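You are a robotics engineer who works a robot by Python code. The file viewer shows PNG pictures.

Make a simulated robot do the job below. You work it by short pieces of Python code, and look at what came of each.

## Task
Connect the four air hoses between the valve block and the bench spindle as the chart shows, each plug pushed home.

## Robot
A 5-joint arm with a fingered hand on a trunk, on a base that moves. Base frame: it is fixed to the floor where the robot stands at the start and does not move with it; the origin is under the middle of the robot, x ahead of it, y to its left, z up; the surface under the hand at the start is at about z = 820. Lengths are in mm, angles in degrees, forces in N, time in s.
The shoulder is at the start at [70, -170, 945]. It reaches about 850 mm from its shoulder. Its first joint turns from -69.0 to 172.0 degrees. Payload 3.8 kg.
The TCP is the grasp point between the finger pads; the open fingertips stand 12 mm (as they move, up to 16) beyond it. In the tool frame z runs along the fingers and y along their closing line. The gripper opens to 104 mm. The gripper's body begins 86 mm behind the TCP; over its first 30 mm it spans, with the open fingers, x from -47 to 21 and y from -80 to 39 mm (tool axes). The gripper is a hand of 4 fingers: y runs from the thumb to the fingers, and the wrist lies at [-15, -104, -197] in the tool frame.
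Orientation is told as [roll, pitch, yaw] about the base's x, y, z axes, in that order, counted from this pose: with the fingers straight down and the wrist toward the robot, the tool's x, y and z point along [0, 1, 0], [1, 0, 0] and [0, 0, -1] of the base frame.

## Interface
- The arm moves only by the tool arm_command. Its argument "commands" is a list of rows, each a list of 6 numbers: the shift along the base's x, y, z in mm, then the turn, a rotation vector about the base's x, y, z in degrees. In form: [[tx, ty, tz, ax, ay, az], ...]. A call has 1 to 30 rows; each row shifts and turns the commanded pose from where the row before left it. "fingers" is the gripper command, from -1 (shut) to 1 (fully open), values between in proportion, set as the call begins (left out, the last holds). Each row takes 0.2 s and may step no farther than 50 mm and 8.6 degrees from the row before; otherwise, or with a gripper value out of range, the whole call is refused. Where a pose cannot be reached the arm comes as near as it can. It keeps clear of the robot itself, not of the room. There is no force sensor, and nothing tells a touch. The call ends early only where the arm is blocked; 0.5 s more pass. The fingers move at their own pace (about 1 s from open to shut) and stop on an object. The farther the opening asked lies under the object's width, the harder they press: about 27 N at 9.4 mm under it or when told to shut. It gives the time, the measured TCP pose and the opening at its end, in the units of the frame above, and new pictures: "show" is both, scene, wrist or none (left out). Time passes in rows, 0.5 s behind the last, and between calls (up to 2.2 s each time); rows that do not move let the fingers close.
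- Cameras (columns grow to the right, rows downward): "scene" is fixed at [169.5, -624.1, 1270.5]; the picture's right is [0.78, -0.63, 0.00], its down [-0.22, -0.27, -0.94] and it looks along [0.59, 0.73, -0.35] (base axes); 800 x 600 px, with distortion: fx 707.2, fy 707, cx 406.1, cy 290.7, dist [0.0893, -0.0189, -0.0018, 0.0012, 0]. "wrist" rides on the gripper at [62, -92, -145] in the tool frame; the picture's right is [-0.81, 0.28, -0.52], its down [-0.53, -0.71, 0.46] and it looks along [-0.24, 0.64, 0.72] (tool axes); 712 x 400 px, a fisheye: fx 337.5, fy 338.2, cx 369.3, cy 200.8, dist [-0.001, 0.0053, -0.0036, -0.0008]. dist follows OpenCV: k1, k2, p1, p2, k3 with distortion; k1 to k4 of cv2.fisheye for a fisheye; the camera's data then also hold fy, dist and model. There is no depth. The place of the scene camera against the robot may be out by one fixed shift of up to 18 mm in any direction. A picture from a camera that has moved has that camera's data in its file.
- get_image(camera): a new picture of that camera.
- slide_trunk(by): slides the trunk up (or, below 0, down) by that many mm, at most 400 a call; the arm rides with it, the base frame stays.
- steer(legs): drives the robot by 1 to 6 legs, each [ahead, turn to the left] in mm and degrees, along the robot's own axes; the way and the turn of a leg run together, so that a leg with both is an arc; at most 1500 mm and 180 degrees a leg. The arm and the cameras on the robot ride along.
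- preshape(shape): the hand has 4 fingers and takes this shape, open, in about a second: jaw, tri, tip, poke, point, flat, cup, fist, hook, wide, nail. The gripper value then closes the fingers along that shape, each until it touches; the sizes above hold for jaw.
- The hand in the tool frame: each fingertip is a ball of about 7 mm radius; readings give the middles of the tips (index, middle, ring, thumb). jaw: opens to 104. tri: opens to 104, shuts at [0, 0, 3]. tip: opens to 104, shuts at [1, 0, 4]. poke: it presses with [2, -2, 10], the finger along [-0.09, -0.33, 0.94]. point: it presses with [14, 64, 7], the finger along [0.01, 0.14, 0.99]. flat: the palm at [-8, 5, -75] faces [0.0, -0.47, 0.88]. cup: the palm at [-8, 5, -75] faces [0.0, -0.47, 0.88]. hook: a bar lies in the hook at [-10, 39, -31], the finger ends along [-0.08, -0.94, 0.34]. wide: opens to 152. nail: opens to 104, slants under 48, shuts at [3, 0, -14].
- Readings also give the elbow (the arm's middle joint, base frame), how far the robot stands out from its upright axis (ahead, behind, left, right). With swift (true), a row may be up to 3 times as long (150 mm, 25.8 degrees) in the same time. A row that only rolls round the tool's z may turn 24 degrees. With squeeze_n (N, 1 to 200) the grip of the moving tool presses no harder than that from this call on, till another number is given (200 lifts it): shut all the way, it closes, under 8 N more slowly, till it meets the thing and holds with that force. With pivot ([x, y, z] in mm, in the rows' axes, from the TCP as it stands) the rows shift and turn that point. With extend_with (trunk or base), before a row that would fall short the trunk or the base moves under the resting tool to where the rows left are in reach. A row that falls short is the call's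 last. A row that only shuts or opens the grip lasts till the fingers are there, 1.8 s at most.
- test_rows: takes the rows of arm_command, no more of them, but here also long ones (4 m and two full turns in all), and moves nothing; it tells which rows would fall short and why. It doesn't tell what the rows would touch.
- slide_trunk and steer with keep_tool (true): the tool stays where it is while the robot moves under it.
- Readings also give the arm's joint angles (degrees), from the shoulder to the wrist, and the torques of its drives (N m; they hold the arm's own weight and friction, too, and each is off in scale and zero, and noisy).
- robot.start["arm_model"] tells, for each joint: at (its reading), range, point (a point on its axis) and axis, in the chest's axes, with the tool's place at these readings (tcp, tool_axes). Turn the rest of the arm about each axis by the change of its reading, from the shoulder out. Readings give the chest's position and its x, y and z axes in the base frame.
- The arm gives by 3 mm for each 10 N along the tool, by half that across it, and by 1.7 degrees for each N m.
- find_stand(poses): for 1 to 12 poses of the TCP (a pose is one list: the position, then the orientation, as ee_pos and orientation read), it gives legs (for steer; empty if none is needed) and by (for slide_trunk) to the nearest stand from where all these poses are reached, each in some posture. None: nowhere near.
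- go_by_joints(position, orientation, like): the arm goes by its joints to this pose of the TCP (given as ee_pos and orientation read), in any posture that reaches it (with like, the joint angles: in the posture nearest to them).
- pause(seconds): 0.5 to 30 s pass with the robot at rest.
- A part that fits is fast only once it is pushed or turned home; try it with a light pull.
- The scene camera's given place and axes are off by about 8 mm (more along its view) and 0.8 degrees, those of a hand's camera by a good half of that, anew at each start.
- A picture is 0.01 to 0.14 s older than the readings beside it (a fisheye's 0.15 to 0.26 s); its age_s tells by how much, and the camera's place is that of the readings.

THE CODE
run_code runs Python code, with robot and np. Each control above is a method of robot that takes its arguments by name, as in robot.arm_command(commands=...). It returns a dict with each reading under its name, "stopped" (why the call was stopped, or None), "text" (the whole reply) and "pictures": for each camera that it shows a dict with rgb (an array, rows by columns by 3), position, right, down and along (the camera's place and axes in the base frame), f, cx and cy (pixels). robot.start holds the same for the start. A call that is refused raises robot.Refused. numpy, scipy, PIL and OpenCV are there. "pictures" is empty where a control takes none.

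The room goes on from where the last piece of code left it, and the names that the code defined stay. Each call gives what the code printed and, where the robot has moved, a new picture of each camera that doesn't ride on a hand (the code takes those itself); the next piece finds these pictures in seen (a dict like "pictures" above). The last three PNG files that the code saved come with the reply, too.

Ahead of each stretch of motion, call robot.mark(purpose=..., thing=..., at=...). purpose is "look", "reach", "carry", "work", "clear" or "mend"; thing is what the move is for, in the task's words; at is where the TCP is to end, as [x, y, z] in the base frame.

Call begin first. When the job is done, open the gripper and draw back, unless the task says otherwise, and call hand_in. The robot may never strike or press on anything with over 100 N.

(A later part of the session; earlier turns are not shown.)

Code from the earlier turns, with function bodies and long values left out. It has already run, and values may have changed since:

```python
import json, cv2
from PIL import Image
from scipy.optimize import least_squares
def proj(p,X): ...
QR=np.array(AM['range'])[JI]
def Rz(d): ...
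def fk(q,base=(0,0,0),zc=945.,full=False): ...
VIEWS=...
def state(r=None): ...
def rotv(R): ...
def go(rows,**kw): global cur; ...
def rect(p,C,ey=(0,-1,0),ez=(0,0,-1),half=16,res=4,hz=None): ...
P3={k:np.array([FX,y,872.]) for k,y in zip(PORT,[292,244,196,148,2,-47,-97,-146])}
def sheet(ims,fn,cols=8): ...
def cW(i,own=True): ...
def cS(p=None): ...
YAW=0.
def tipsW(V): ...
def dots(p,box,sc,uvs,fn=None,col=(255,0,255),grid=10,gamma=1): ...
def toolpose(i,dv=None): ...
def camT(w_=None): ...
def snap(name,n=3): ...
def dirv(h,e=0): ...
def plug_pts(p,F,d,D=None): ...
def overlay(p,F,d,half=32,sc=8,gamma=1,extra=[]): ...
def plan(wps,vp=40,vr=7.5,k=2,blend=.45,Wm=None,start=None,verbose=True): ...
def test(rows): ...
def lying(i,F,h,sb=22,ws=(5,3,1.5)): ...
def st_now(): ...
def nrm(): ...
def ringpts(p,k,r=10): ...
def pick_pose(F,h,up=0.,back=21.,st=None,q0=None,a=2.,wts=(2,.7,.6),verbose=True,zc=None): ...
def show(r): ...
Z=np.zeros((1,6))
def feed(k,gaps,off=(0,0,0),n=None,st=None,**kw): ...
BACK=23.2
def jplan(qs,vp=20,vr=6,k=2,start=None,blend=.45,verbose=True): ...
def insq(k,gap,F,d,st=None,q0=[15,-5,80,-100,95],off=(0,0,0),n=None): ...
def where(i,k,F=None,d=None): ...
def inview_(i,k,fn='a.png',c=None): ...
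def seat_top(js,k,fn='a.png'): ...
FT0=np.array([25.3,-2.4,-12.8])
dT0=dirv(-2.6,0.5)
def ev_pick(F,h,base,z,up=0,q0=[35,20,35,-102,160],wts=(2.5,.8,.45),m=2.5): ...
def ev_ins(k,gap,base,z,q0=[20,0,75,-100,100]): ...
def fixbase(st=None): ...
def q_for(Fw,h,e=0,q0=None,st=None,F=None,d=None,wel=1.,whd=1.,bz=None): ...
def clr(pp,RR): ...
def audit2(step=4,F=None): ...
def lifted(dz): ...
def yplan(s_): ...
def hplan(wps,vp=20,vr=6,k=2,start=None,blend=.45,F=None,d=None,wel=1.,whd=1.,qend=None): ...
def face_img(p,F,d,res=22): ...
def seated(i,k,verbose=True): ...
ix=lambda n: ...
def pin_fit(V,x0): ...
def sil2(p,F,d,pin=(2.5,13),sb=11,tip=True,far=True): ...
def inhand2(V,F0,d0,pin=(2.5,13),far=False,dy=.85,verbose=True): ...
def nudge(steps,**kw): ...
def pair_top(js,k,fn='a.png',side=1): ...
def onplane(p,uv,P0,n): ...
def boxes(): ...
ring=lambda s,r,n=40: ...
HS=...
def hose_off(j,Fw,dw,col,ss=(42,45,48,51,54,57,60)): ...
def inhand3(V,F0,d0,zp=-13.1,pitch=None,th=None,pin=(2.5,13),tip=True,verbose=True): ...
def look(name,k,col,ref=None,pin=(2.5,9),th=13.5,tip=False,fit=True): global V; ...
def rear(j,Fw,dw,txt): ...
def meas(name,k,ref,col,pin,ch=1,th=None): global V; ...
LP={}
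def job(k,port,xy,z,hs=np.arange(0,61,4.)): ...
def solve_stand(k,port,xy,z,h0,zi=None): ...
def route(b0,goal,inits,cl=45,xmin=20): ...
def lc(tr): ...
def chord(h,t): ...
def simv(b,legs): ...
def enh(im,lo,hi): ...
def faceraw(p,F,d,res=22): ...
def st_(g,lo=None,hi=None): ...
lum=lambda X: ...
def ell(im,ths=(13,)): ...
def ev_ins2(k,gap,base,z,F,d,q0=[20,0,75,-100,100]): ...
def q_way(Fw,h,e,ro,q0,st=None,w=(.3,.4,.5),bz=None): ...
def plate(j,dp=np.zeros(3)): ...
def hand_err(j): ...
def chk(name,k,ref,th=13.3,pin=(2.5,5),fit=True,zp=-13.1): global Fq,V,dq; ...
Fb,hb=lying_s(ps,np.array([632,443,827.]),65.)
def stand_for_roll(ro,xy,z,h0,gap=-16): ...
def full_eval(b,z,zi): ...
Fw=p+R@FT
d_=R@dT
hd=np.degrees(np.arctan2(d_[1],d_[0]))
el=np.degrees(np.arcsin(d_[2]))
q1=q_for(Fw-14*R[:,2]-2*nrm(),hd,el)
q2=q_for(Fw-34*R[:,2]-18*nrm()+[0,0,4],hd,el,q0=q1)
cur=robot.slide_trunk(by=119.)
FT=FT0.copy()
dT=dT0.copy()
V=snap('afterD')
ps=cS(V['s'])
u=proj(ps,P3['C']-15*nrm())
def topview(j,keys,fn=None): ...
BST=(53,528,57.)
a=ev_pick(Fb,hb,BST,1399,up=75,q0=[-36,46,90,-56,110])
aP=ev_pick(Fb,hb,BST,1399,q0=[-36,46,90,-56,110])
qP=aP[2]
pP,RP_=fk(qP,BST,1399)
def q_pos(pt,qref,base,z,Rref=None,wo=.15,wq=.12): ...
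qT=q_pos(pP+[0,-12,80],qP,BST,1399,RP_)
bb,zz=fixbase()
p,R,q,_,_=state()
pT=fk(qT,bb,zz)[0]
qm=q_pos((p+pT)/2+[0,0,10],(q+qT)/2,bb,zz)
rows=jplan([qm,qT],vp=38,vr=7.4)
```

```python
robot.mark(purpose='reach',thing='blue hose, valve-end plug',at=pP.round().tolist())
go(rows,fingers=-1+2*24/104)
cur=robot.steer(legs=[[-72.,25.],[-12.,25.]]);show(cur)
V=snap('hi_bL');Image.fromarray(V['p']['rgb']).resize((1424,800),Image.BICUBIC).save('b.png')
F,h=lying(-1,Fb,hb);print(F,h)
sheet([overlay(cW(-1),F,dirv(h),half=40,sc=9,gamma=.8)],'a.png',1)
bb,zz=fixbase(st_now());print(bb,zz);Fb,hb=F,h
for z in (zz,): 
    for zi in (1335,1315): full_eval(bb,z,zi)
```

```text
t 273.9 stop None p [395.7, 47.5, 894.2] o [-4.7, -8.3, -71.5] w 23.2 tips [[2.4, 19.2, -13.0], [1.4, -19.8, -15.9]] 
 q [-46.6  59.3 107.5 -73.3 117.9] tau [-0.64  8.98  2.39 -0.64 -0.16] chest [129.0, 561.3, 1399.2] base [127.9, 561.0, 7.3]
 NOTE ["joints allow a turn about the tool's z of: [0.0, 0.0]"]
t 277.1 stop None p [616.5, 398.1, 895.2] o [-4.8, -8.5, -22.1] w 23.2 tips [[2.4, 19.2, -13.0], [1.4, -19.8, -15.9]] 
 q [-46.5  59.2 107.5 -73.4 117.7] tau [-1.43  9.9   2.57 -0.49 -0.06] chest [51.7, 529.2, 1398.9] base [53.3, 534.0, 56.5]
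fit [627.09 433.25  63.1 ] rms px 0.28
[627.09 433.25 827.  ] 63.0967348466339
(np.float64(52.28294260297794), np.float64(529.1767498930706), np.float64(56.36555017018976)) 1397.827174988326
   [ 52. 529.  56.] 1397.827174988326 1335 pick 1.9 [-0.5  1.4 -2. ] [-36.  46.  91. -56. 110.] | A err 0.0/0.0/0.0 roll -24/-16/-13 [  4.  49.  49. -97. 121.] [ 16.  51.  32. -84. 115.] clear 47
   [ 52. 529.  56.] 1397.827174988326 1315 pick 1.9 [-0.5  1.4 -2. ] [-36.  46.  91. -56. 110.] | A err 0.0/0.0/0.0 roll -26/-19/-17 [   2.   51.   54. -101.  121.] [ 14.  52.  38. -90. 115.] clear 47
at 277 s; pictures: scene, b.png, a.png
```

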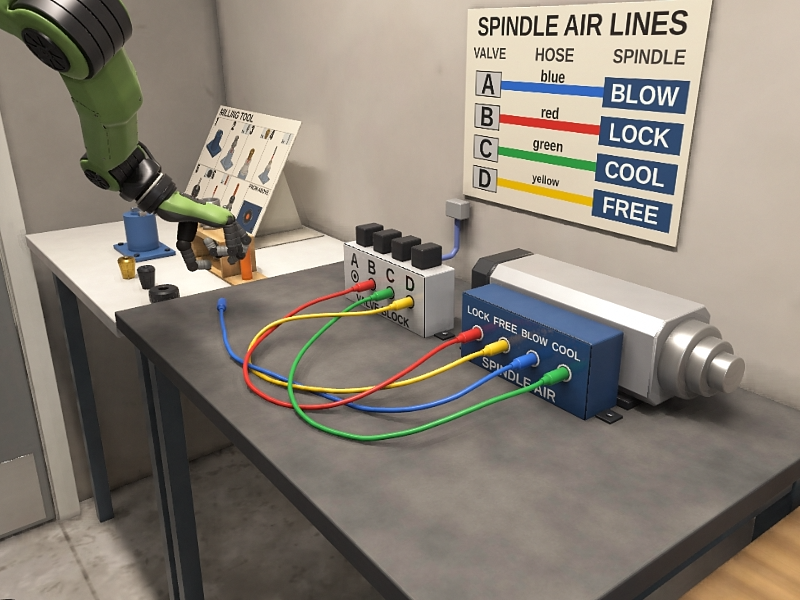

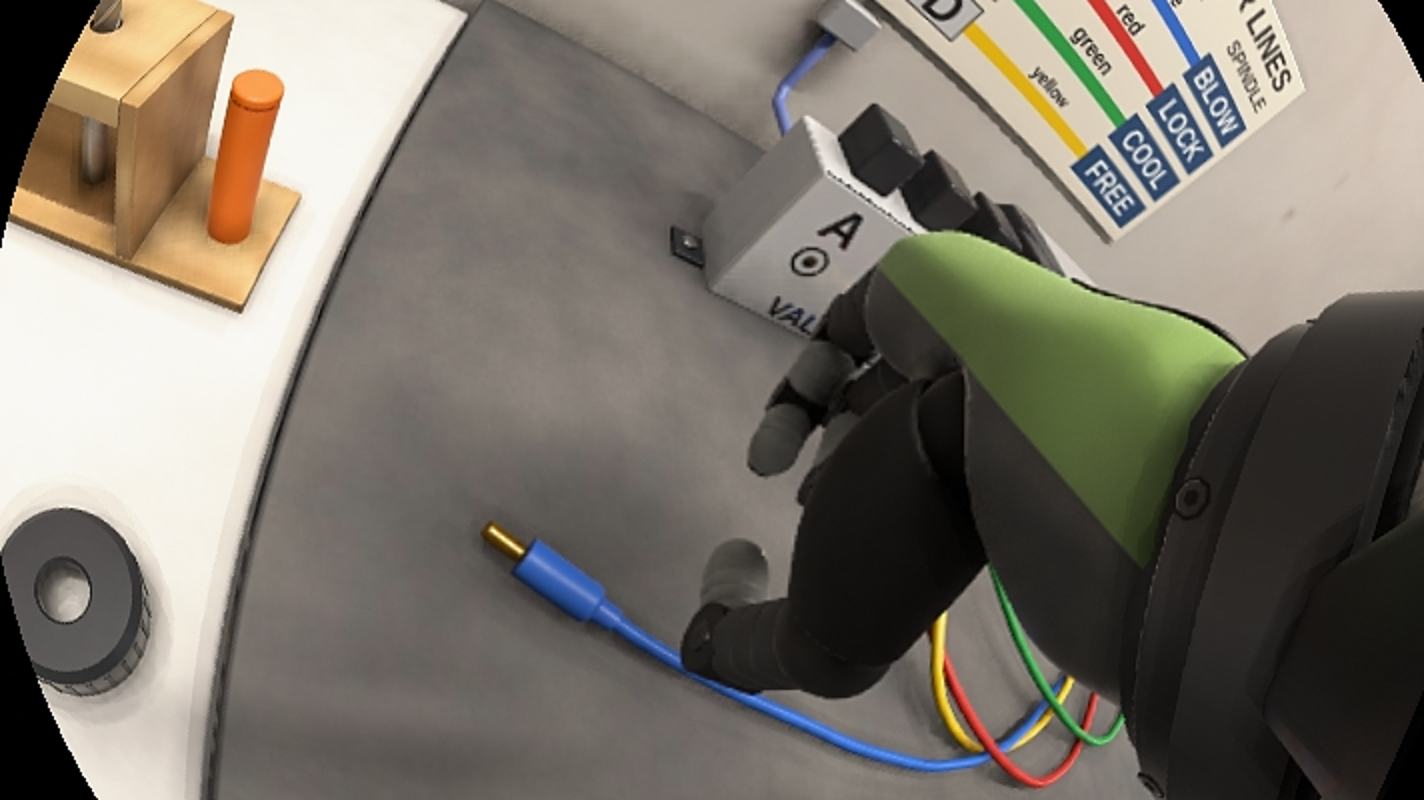

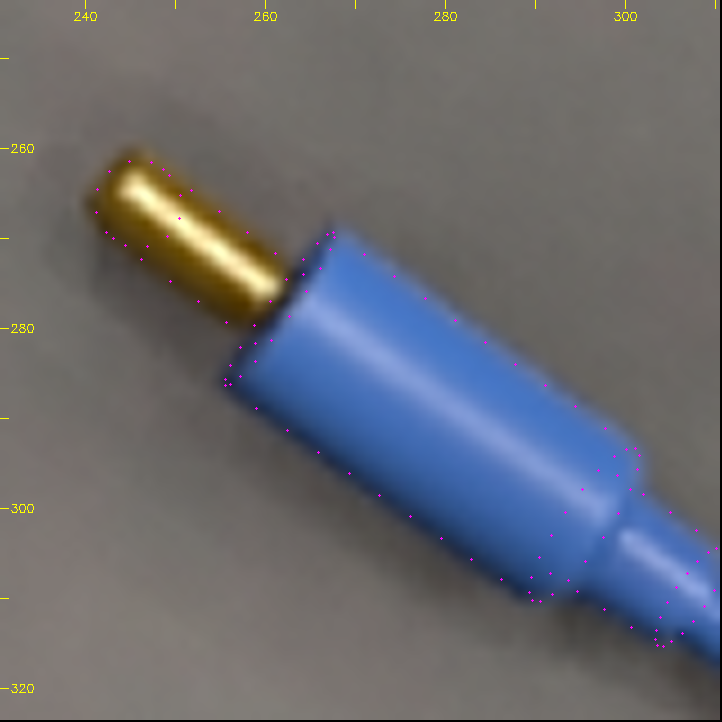

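```python
st=st_now();LP['b']=(Fb,hb)
P2=pick_pose(Fb,hb,-.6,back=BACK,a=1,q0=[-36,46,91,-56,110],wts=(2.5,.8,.45),st=st);qP=pick_pose.q.copy()
pP,RP_=fk(qP,bb,zz);print(pP-P2[0])
qP=q_pos(P2[0],qP,bb,zz,P2[1],wo=1,wq=.05)
q1=q_pos(P2[0]+[0,0,30],qP,bb,zz,P2[1]);q2=q_pos(P2[0]+[0,0,10],qP,bb,zz,P2[1])
rows=jplan([q1,q2,qP],vp=13,vr=4,k=2,start=st);audit2(6);test(rows)
go(np.vstack([rows,Z]))
V=snap('at_bL');F2,h2=lying(-1,Fb,hb);tp,tR=toolpose(-1);print('in tool',tR.T@(F2-tp),tR.T@dirv(h2),'tips',tipsW(V)[[0,3]])
sheet([overlay(cW(-1),F2,dirv(h2),half=55,sc=8,gamma=.8),overlay(cS(V['s']),F2,dirv(h2),half=34,sc=13,gamma=.8)],'a.png',2)
```

```text
pick pose [617.41 410.49 813.53] pos err 0.01 rot err (roll,tilt,yaw) [-0.47  1.29 -1.87] q [-35.62  46.15  90.14 -55.99 109.54]
[ 0.58 -0.02 -1.07]
rows 9
[616. 398. 894.] pin [629. 438. 903.] head 70 el -6 roll -9 [-46.  59. 108. -73. 118.] low 894 (147, 'valve', 4)
[618. 404. 866.] pin [631. 443. 878.] head 69 el -2 roll -5 [-43.  55. 102. -67. 115.] low 868 (144, 'valve', 4)
[618. 410. 843.] pin [631. 449. 857.] head 69 el 0 roll -3 [-40.  51.  97. -61. 113.] low 847 (145, 'valve', 4)
[618. 410. 832.] pin [632. 449. 846.] head 69 el 1 roll -2 [-39.  49.  95. -59. 112.] low 837 (144, 'valve', 4)
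[618. 410. 828.] pin [632. 449. 842.] head 68 el 1 roll -2 [-38.  49.  94. -58. 111.] low 833 (144, 'valve', 4)
[617. 410. 819.] pin [632. 449. 833.] head 68 el 2 roll -1 [-37.  47.  92. -57. 110.] low 824 (144, 'valve', 4)
[617. 410. 817.] pin [632. 449. 831.] head 68 el 2 roll -1 [-36.  47.  91. -57. 110.] low 822 (144, 'valve', 4)
[617. 410. 814.] pin [632. 448. 828.] head 68 el 2 roll -1 [-36.  46.  91. -56. 110.] low 820 (144, 'valve', 4)
[617. 410. 814.] pin [632. 448. 828.] head 68 el 2 roll -1 [-36.  46.  90. -56. 110.] low 819 (144, 'valve', 4)
every row is in reach
fingertips at the last pose, as now bent (base frame): [[636.0, 406.0, 827.0], [610.0, 404.0, 861.0], [599.0, 390.0, 868.0], [600.0, 421.0, 829.0]]
t 279.3 stop None p [617.5, 410.6, 812.6] o [2.2, -0.5, -25.2] w 23.2 tips [[2.4, 19.2, -13.0], [1.4, -19.8, -15.9]] 
 q [-35.9  46.3  90.4 -56.1 109.9] tau [-1.14 10.13  3.24 -0.24 -0.13] chest [51.6, 529.3, 1398.9] base [53.3, 534.0, 56.4]
 NOTE ["joints allow a turn about the tool's z of: [0.0, 0.0]"]
fit [627.36 434.99  63.79] rms px 0.455
in tool [ 26.98  -0.97 -13.07] [1.   0.02 0.04] tips [[635.16 404.18 826.12]
 [599.38 419.8  828.67]]
at 279 s; pictures: scene, a.png
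```

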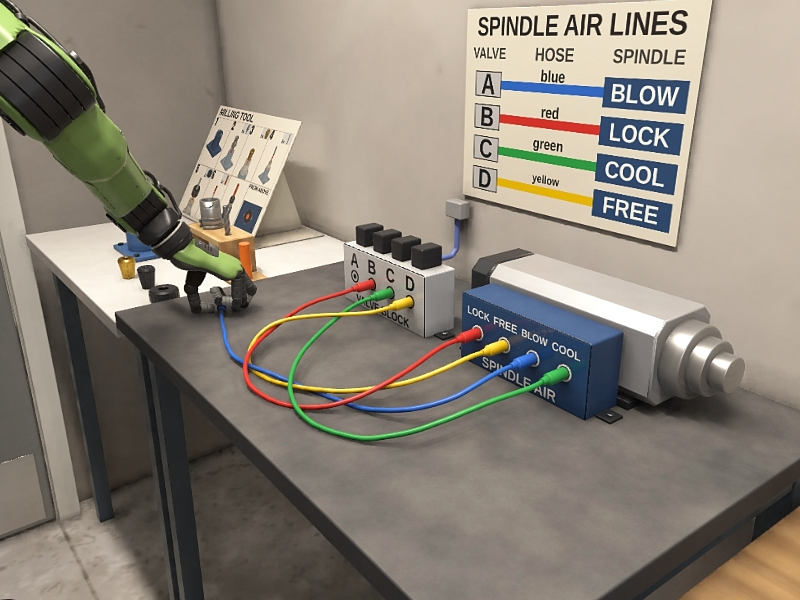

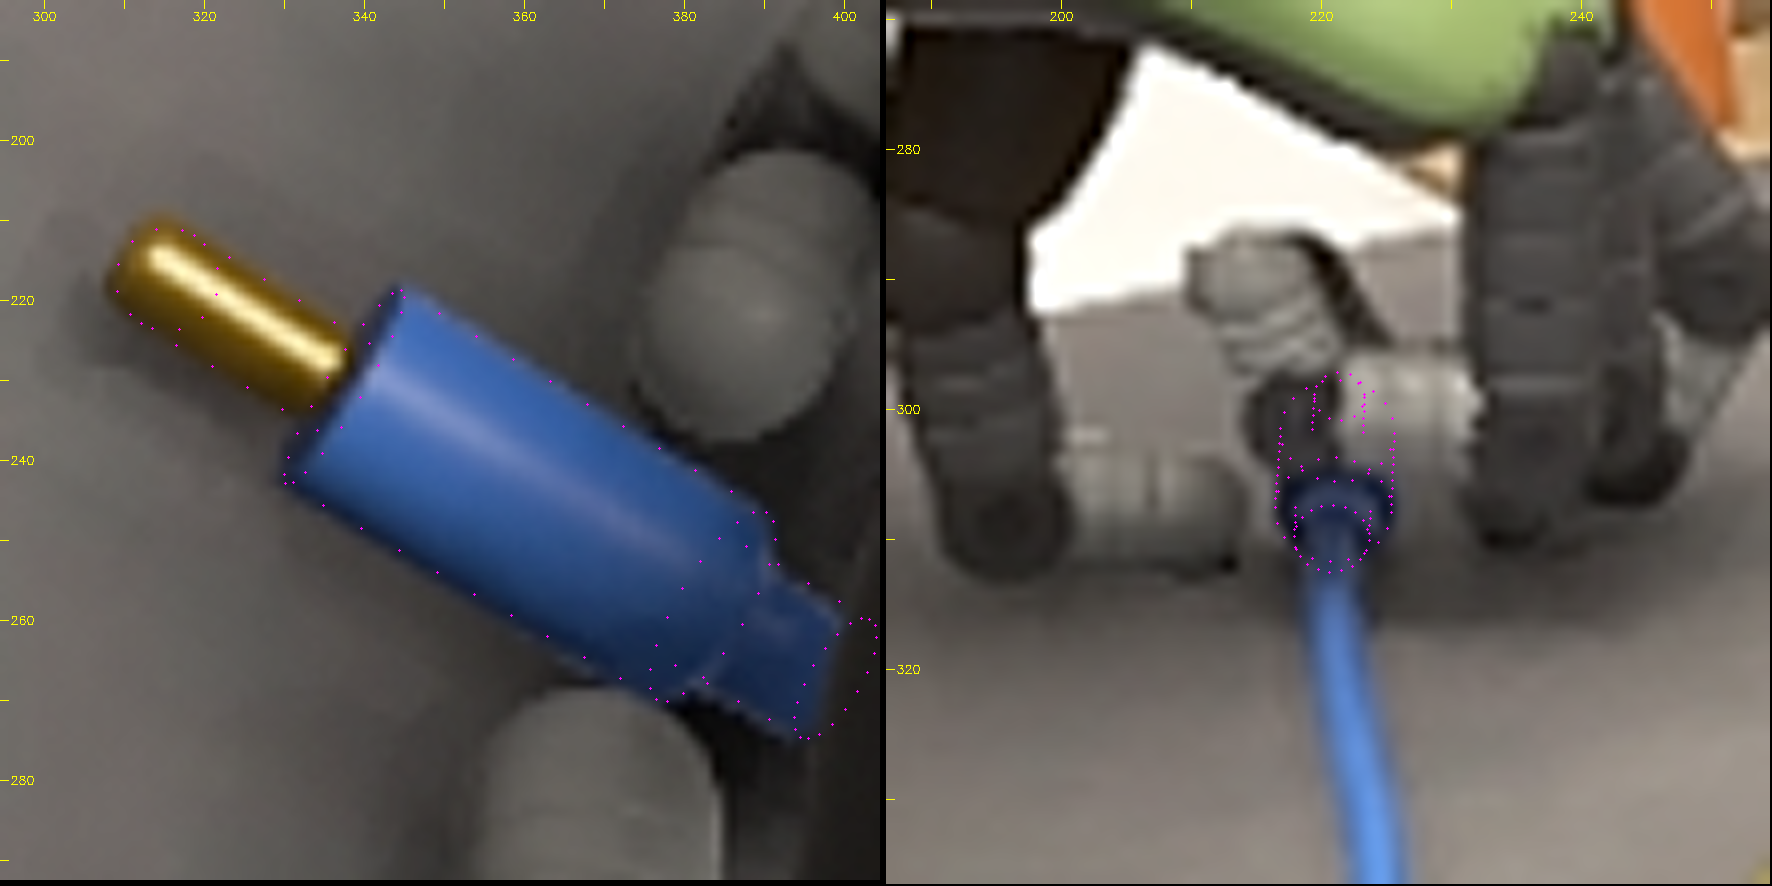

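```python
go([[0]*6]*2,fingers=-1,squeeze_n=5)
V=snap('grip_bL');Fa,da=tR.T@(F2-tp),tR.T@dirv(h2);thb=np.degrees(np.arcsin((camT()['position']-Fa)@da/np.linalg.norm(camT()['position']-Fa)));print('th level',thb)
FT,dT,pq=inhand3(V,Fa,da,th=thb,pin=(2.5,13));print(FT,dT)
sheet([overlay(pq,FT,dT,half=55,sc=8,gamma=.7),face_img(pq,FT,dT)],'a.png',2)
st=st_now();F0w=st[0]+st[1]@FT;DZ=74.
st2=(st[0]-[0,0,DZ],st[1],st[2],st[3],st[4]-DZ)
qe=insq('A',26,FT,dT,st=st2,q0=[3,50,52,-99,121]);insq('A',-26,FT,dT,st=st2,q0=qe)
qs=[];qq=st[2]
for Fw_,h_,e_,r_ in [(F0w+[0,-3,40],64,2,-3),([660,400,900.],48,4,-10),([720,335,932.],16,3,-20)]:
    qq=q_way(np.array(Fw_),h_,e_,r_,qq,st,w=(.3,.4,.3));qs.append(qq)
rows=jplan(qs+[qe],vp=20,vr=6,start=st);audit2(5);test(rows)
```

```text
t 280.8 stop None p [617.5, 410.6, 812.7] o [2.2, -0.5, -25.2] w 9.5 tips [[2.9, 11.2, -12.6], [2.7, -14.0, -15.2]] 
 q [-35.9  46.3  90.5 -56.1 109.9] tau [-0.7   9.95  2.89 -0.32 -0.12] chest [51.7, 529.3, 1398.9] base [53.3, 534.0, 56.4]
 NOTE ["joints allow a turn about the tool's z of: [0.0, 0.0]"]
th level 9.77827160115837
grip_bL [ 27.16   0.15 -11.8   -0.59   3.15   0.     0.61] th 9.8 pinch [  3.5    0.39 -13.1 ]
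[ 27.16   0.15 -11.8 ] [ 1.   -0.01  0.05]
insq A 26 [  3.52  49.96  51.18 -99.95 123.57] err 0.0
insq A -26 [ 19.78  51.45  29.23 -83.78 114.97] err 0.0
q_way [-43.4  53.6  99.3 -59.9 121.6] err [0. 0. 0.] [-0.1 -0.1  0.5]
q_way [-41.5  55.7 100.3 -75.  134.2] err [-0.  0. -0.] [ 0.2  0.3 -1. ]
q_way [ -18.    50.3   79.4 -100.1  132. ] err [ 0.  0. -0.] [ 0.2  0.5 -5.5]
rows 16
[617. 411. 813.] pin [635. 449. 827.] head 65 el -1 roll -0 [-36.  46.  90. -56. 110.] low 819 (144, 'valve', 4)
[618. 409. 825.] pin [637. 447. 840.] head 65 el 0 roll -1 [-38.  49.  93. -57. 113.] low 830 (143, 'valve', 4)
[619. 407. 841.] pin [637. 445. 855.] head 64 el 1 roll -2 [-41.  51.  97. -59. 118.] low 845 (143, 'valve', 4)
[629. 396. 864.] pin [651. 432. 880.] head 57 el 2 roll -6 [-43.  54. 100. -66. 127.] low 866 (133, 'valve', 4)
[631. 394. 867.] pin [654. 429. 883.] head 56 el 2 roll -6 [-42.  55. 100. -67. 128.] low 868 (132, 'valve', 4)
[638. 388. 874.] pin [662. 422. 890.] head 53 el 3 roll -8 [-42.  55. 100. -70. 130.] low 873 (127, 'valve', 4)
[667. 363. 892.] pin [696. 393. 909.] head 42 el 4 roll -15 [-36.  55.  96. -81. 134.] low 887 (107, 'valve', 2)
[683. 349. 900.] pin [714. 376. 916.] head 35 el 4 roll -19 [-31.  53.  91. -86. 133.] low 892 (96, 'valve', 2)
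[696. 332. 910.] pin [731. 355. 926.] head 25 el 4 roll -23 [-24.  52.  85. -93. 132.] low 899 (91, 'valve', 2)
[723. 309. 925.] pin [764. 321. 940.] head 8 el 3 roll -26 [  -8.   50.   67. -100.  128.] low 912 (78, 'valve', 0)
[731. 303. 928.] pin [772. 312. 942.] head 5 el 2 roll -26 [  -4.   50.   61. -100.  126.] low 915 (70, 'valve', 1)
[736. 299. 930.] pin [778. 305. 944.] head 1 el 1 roll -25 [   1.   50.   55. -100.  125.] low 917 (64, 'valve', 3)
[737. 297. 931.] pin [780. 301. 944.] head -1 el 0 roll -25 [   4.   50.   51. -100.  124.] low 919 (61, 'valve', 3)
every row is in reach
fingertips at the last pose, as now bent (base frame): [[740.0, 293.0, 949.0], [728.0, 323.0, 979.0], [710.0, 330.0, 983.0], [741.0, 317.0, 940.0]]
at 281 s; pictures: scene, a.png
```

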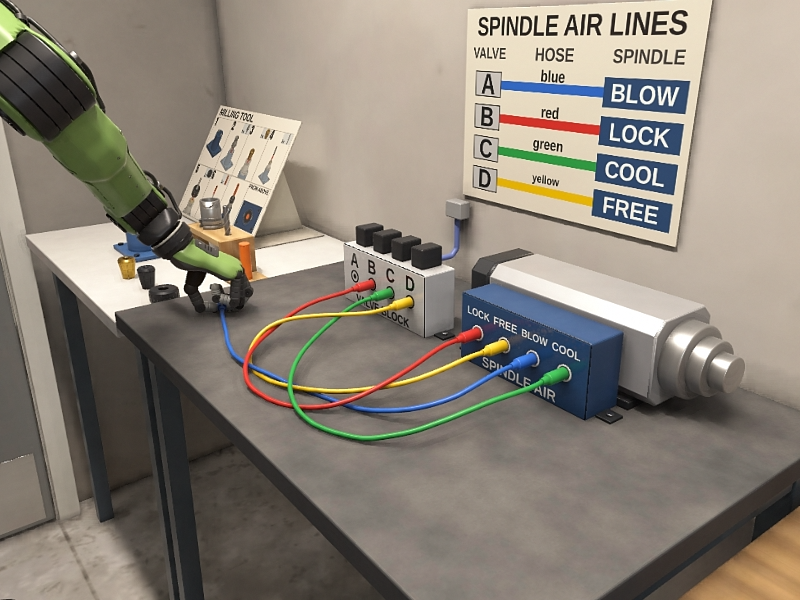

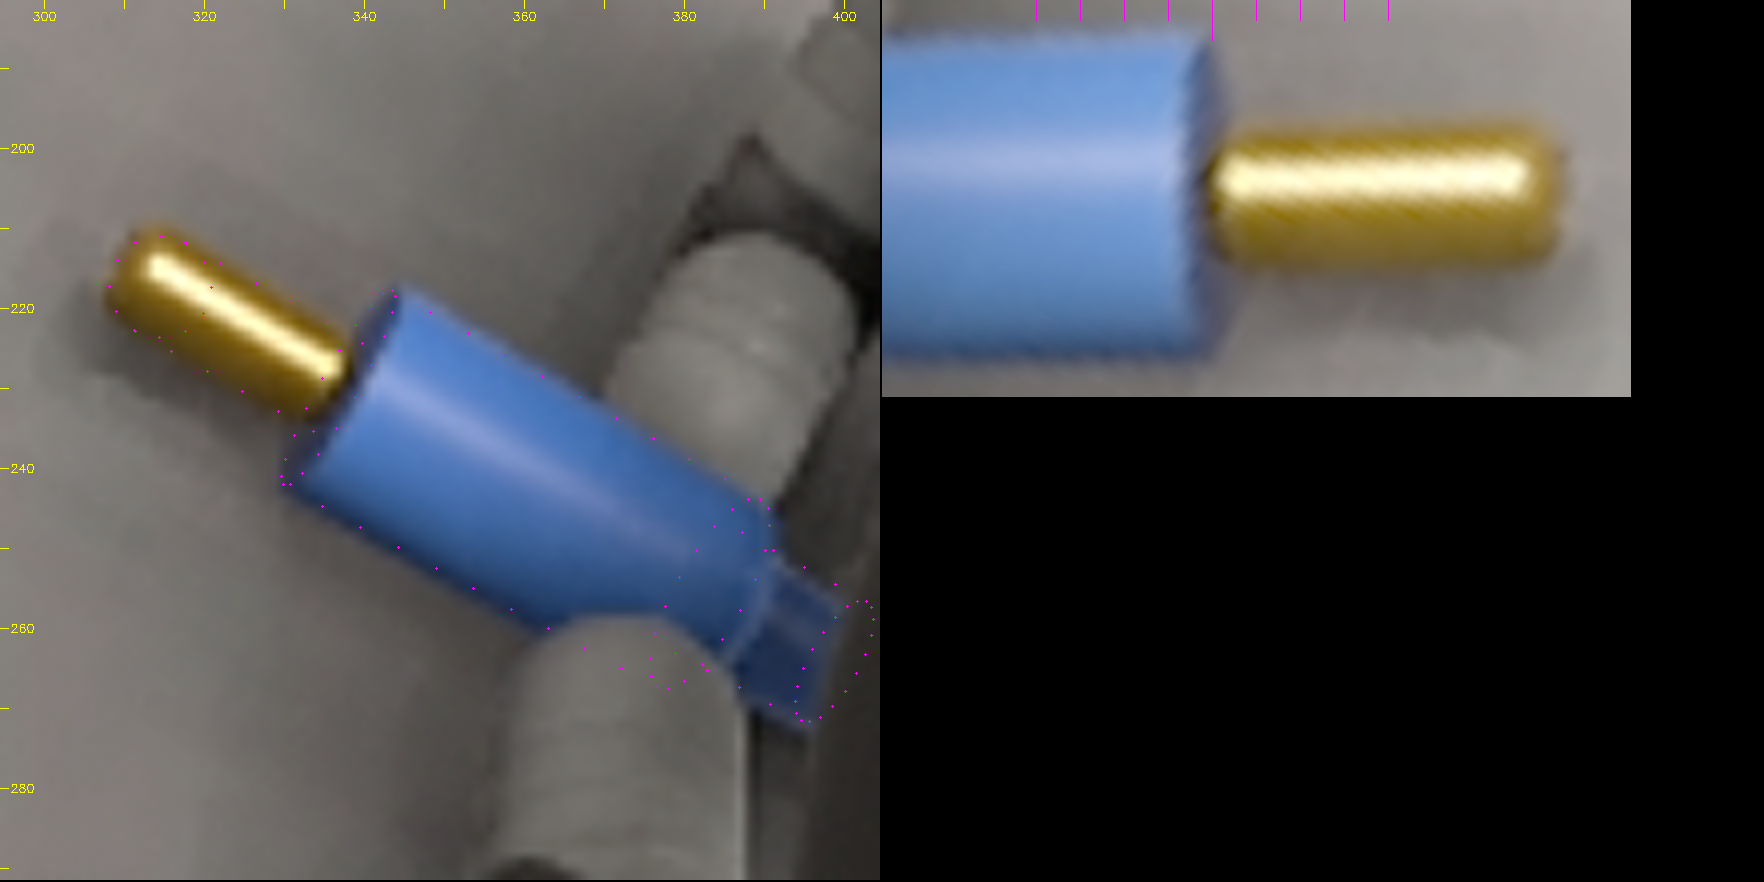

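```python
robot.mark(purpose='carry',thing='blue hose plug to valve port A',at=(plan.last['dense'][-1][0]-[0,0,DZ]).round().tolist())
go(rows,fingers=-1,squeeze_n=21)
V=snap('high_A');print('as held:',end=' ');f_,_=where(-1,'A');pq=dict(camT(),rgb=V['p']['rgb']);im0=overlay(pq,FT,dT,half=55,sc=7,gamma=.7)
Fq,dq,pq=inhand3(V,FT,dT,th=thb,pin=(2.5,13));assert abs(f_[2]-DZ)<6 and f_[0]<-36 and cur['width']>6 and np.linalg.norm(Fq-FT)<5
cur=robot.slide_trunk(by=-float(round(f_[2],1)));show(cur)
V=snap('A26');print('as held:',end=' ');where(-1,'A');pq=dict(camT(),rgb=V['p']['rgb']);tp,tR=toolpose(-1);Fw,dw=tp+tR@FT,tR@dT;ps=cS(V['s']);u=proj(ps,Fw-10*dw).round()
sheet([dots(cW(-1),(240,130,440,320),4,[plug_pts(pq,FT,dT),ringpts(cW(-1),'A',4),ringpts(cW(-1),'A'),plug_pts(cW(-1),P3['B'],nrm())],gamma=.7,grid=50),dots(ps,(u[0]-32,u[1]-25,u[0]+30,u[1]+23),16,[plug_pts(ps,Fw,dw),ringpts(ps,'A')],gamma=.7)],'a.png',2) if False else None
sheet([dots(cW(-1),(240,130,440,320),4,[plug_pts(pq,FT,dT),ringpts(cW(-1),'A',4),ringpts(cW(-1),'A'),plug_pts(cW(-1),P3['B'],nrm())],gamma=.7,grid=50),dots(ps,(u[0]-30,u[1]-25,u[0]+30,u[1]+23),16,[plug_pts(ps,Fw,dw),ringpts(ps,'A')],gamma=.7)],'a.png',2)
Image.fromarray(V['p']['rgb']).resize((1424,800),Image.BICUBIC).save('b.png')
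```

```text
t 284.4 stop None p [737.1, 297.9, 931.7] o [3.2, -25.0, -91.7] w 7.7 tips [[3.2, 10.3, -14.0], [2.7, -13.3, -16.3]] 
 q [   3.6   49.9   51.2 -100.1  123.3] tau [ 4.12 16.65  3.09 -0.46 -0.11] chest [51.8, 529.3, 1398.9] base [53.3, 534.0, 56.4]
 NOTE ["joints allow a turn about the tool's z of: [0.0, 0.0]"]
as held: face rel. port [-41.91   0.94  73.73] pin [-25.91   0.96  73.67] head 0.1 el -0.2
high_A [ 26.69   0.59 -12.67   2.74   1.06   0.72   0.23] th 9.8 pinch [  3.5   -0.52 -13.1 ]
t 285.8 stop None p [737.0, 298.9, 860.5] o [3.1, -25.1, -91.6] w 7.7 tips [[3.2, 10.3, -14.0], [2.7, -13.3, -16.3]] 
 q [   3.5   50.    51.5 -100.3  123.3] tau [ 3.9  15.09  2.3  -0.55 -0.07] chest [51.2, 528.1, 1324.2] base [53.3, 534.0, 56.4]
as held: face rel. port [-41.74   1.59   2.99] pin [-25.74   1.62   2.91] head 0.1 el -0.3
at 286 s; pictures: scene, a.png, b.png
```

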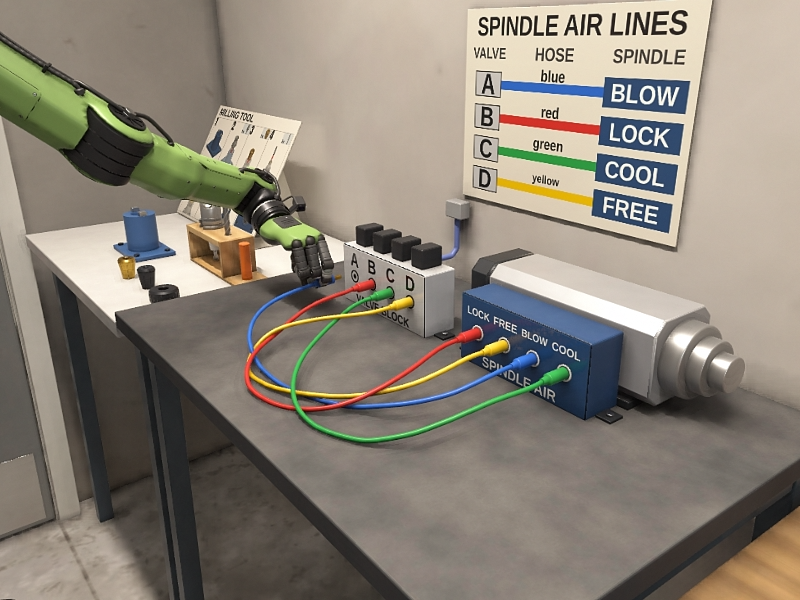

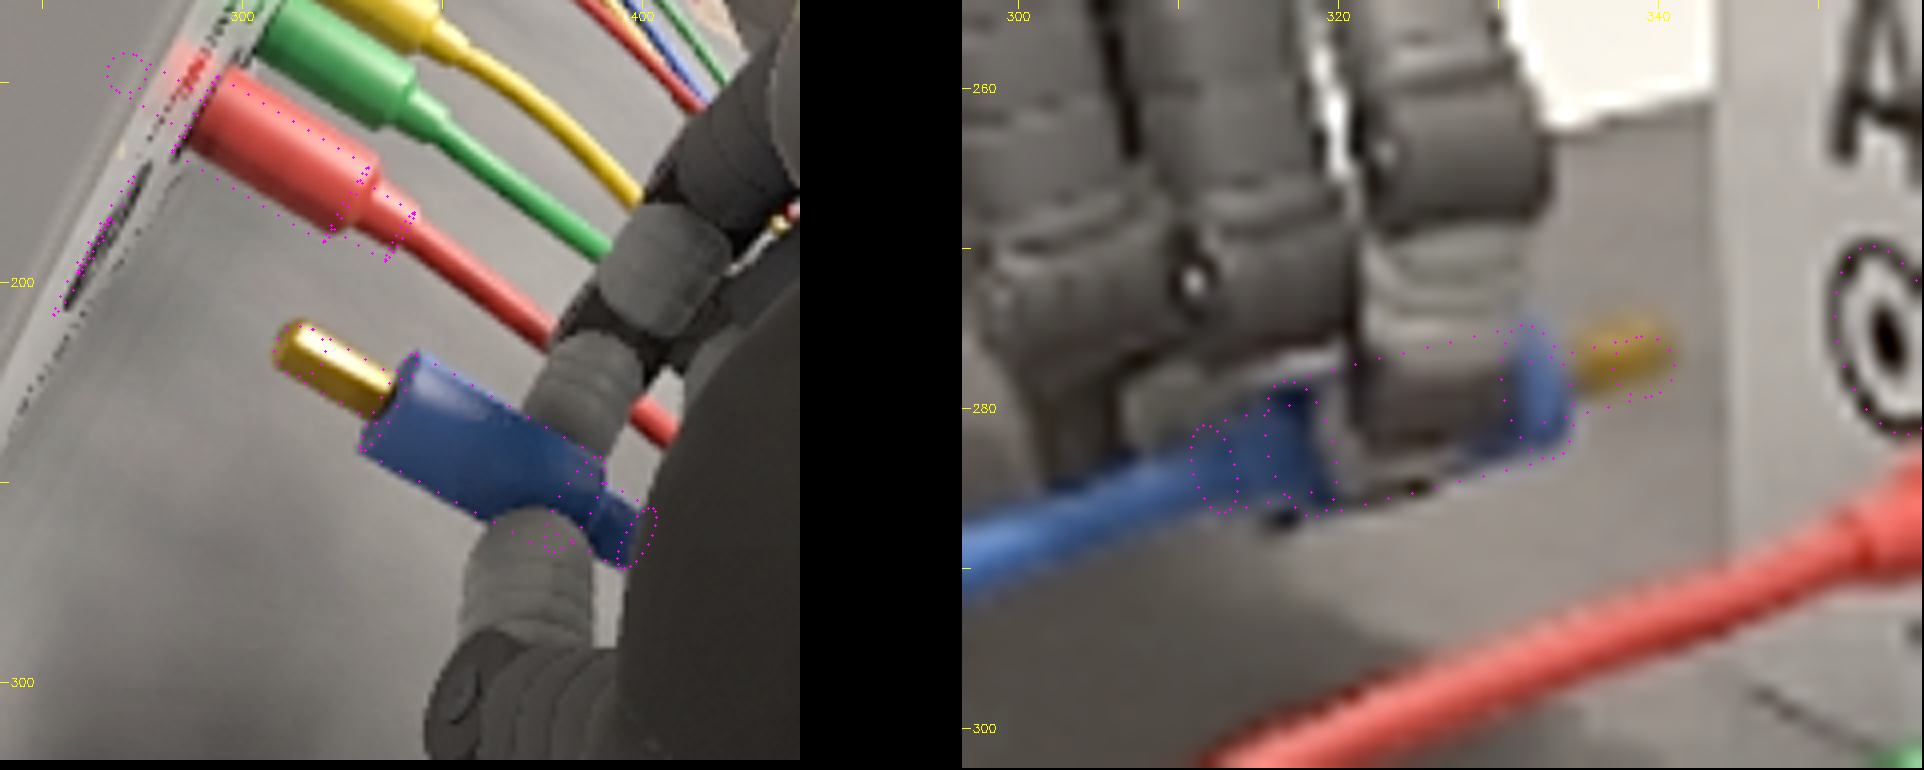

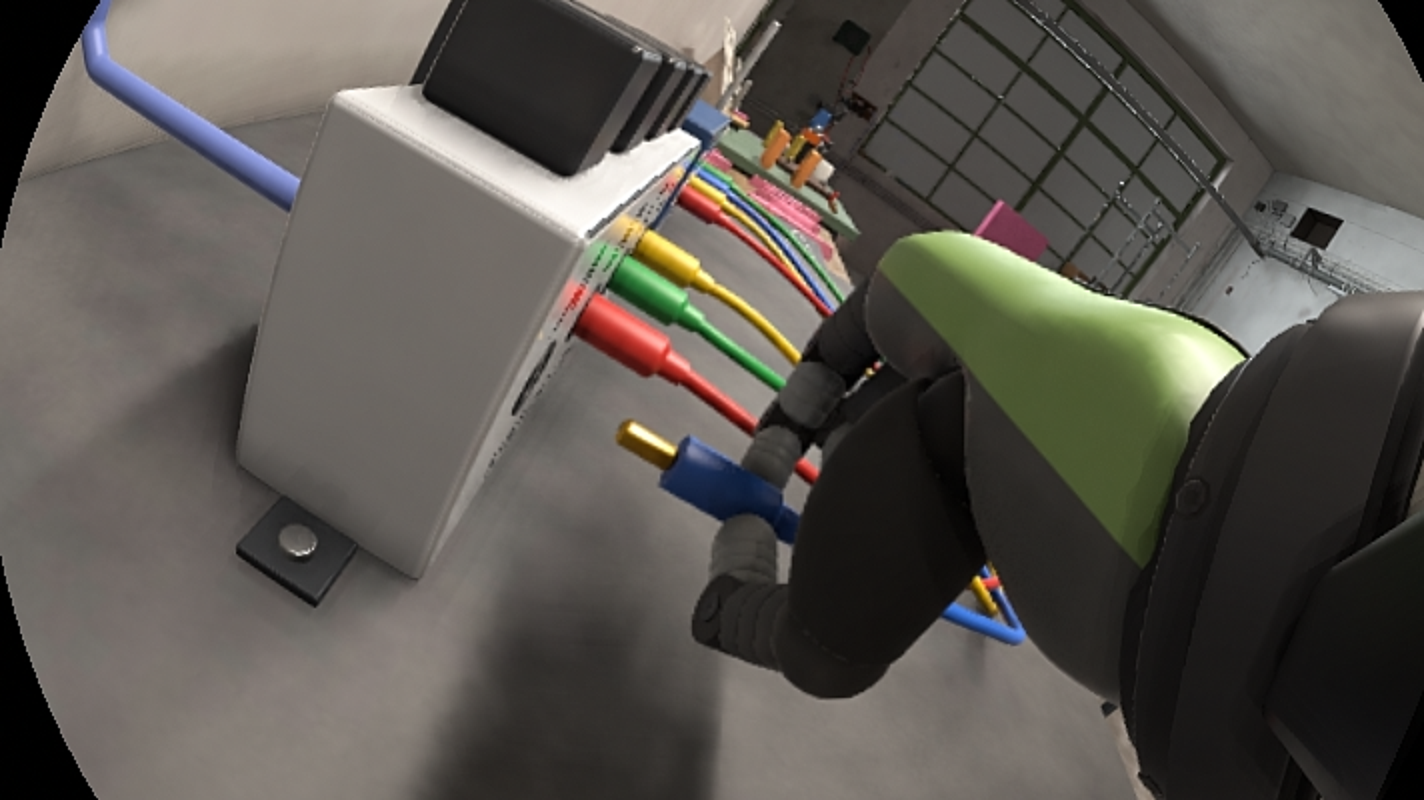

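```python
def perp(p,k,t=15):
    v=P3[k]-t*nrm()-p['position'];e=np.cross(nrm(),v);e/=np.linalg.norm(e);return e*np.sign(e[2])
def strip(p,k,t0=-14,t1=95,hw=14,res=12,e=None):
    e=perp(p,k) if e is None else e;T,C=np.meshgrid(np.arange(t1,t0,-1/res),np.arange(hw,-hw-1e-6,-1/res));X=P3[k]-T[...,None]*nrm()+C[...,None]*e
    uv=proj(p,X.reshape(-1,3)).reshape(*T.shape,2).astype(np.float32);return cv2.remap(p['rgb'].astype(np.float32),uv[...,0],uv[...,1],cv2.INTER_CUBIC),T[0],C[:,0]
def centre(p,k,ta,tb,col,hw=12):
    im,T,C=strip(p,k,ta,tb,hw,10);w_={'o':[1,0,-1],'b':[-1,0,1],'r':[1,-.5,-.5],'g':[-.5,1,-.5],'y':[.5,.5,-1]}[col];m=im.mean(1);f=(m@np.array(w_))/(m.sum(1)+40);f=f-np.percentile(f,12)
    g=np.minimum(f,np.percentile(f[f>.4*f.max()],35));i=np.where(g>.5*g.max())[0];return round((C[i[0]]+C[i[-1]])/2,2),round(C[i[0]]-C[i[-1]],1)
def show_strips(j,k,fn='a.png',t1=95):
    ims=[]
    for p in (cS(VIEWS[j]['s']),cW(j)):
        im,T,C=strip(p,k,t1=t1,res=14);im=(255*(np.clip(im,0,255)/255.)**.65).astype(np.uint8).copy()
        for c in (-7,-3,0,3,7): Y=int((14-c)*14);[cv2.line(im,(X,Y),(X+4,Y),(255,0,255),1) for X in range(0,im.shape[1],28)]
        for t in range(0,t1,10): X=int((t1-t)*14);cv2.line(im,(X,0),(X,14),(255,255,0),1);cv2.putText(im,str(t),(X+2,26),0,.45,(255,255,0))
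        ims.append(im)
    sheet(ims,fn,1)
j=len(VIEWS)-1;ps=cS(V['s']);pw=cW(j);print(perp(ps,'A'),perp(pw,'A'))
show_strips(j,'A')
print('scene pin',centre(ps,'A',29,37,'o'),'hose',centre(ps,'A',82,88,'b'),'| B body',centre(ps,'B',6,20,'r'),'C',centre(ps,'C',6,20,'g'),'D',centre(ps,'D',6,20,'y'))
print('wrist pin',centre(pw,'A',28,33,'o'),centre(pw,'A',33,39,'o'),'body',centre(pw,'A',44,52,'b'),'| B',centre(pw,'B',4,22,'r',11),'C',centre(pw,'C',4,22,'g',11),'D',centre(pw,'D',4,22,'y',11))
```

```text
[0.01 0.38 0.92] [-0.01 -0.52  0.86]
scene pin (np.float64(5.0), np.float64(7.0)) hose (np.float64(3.0), np.float64(8.0)) | B body (np.float64(0.15), np.float64(13.9)) C (np.float64(0.2), np.float64(14.0)) D (np.float64(0.0), np.float64(14.4))
wrist pin (np.float64(0.55), np.float64(3.7)) (np.float64(0.55), np.float64(3.9)) body (np.float64(1.85), np.float64(15.1)) | B (np.float64(2.2), np.float64(14.8)) C (np.float64(2.75), np.float64(16.5)) D (np.float64(0.3), np.float64(10.6))
at 286 s; pictures: a.png
```

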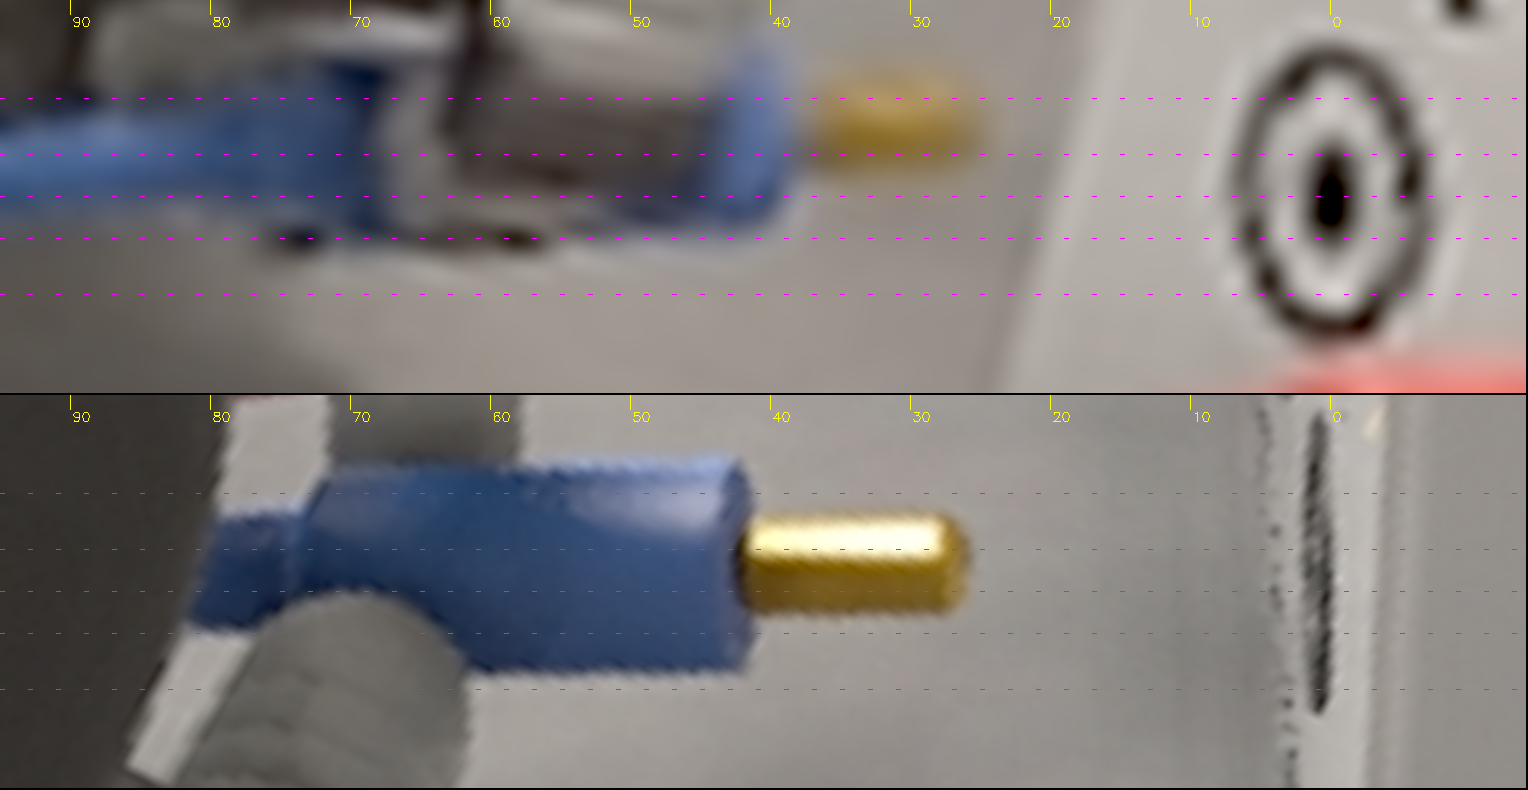

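```python
print('hand err',hand_err(j),hand_err(ix('high_A')),hand_err(ix('grip_bL')))
tp,tR=toolpose(-1);dw=dirv(YAW+1.2,1.6);tipw=P3['A']+Rz(YAW)@np.array([-24.9,5.3,3.25]);FT=tR.T@(tipw-16*dw-tp);dT=tR.T@dw;print(FT,dT);where(-1,'A')
feed('A',[19,13,7],off=(0,0,0))
V=snap('A7');j=len(VIEWS)-1;where(-1,'A');ps=cS(V['s']);pw=cW(j);print(perp(ps,'A'),perp(pw,'A'));show_strips(j,'A',t1=80)
print('scene pin',centre(ps,'A',10,17,'o'),'hose',centre(ps,'A',63,69,'b'))
print('wrist body',centre(pw,'A',26,34,'b'),'| B',centre(pw,'B',8,22,'r',11))
Image.fromarray(V['p']['rgb']).resize((1424,800),Image.BICUBIC).save('b.png')
```

```text
hand err (array([ 0.58, -1.29]), 0.468) (array([-0.22, -0.32]), 0.482) (array([ 0.67, -0.84]), 0.199)
[ 28.05  -3.   -13.01] [ 1.   -0.01  0.02]
face rel. port [-40.89   4.97   2.8 ] pin [-24.9    5.3    3.25] head 1.2 el 1.6
first row [ 5.3  -4.26 -2.21  1.3   1.59 -1.18]
t 287.5 stop None p [755.0, 293.2, 855.8] o [1.6, -21.7, -92.3] w 7.7 tips [[3.2, 10.3, -14.0], [2.7, -13.3, -16.3]] 
 q [ 10.3  50.3  41.6 -94.6 119.2] tau [ 5.25 15.71  3.1  -0.62 -0.07] chest [51.4, 528.1, 1324.1] base [53.3, 534.0, 56.4]
 NOTE ["joints allow a turn about the tool's z of: [0.0, 0.0]"]
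face rel. port [-22.65  -0.94  -1.42] pin [-6.65 -0.97 -1.34] head -0.1 el 0.3
[0.01 0.38 0.92] [-0.01 -0.56  0.83]
scene pin (np.float64(0.1), np.float64(6.0)) hose (np.float64(-1.9), np.float64(8.2))
wrist body (np.float64(1.35), np.float64(14.1)) | B (np.float64(0.2), np.float64(13.6))
at 288 s; pictures: scene, a.png, b.png
```

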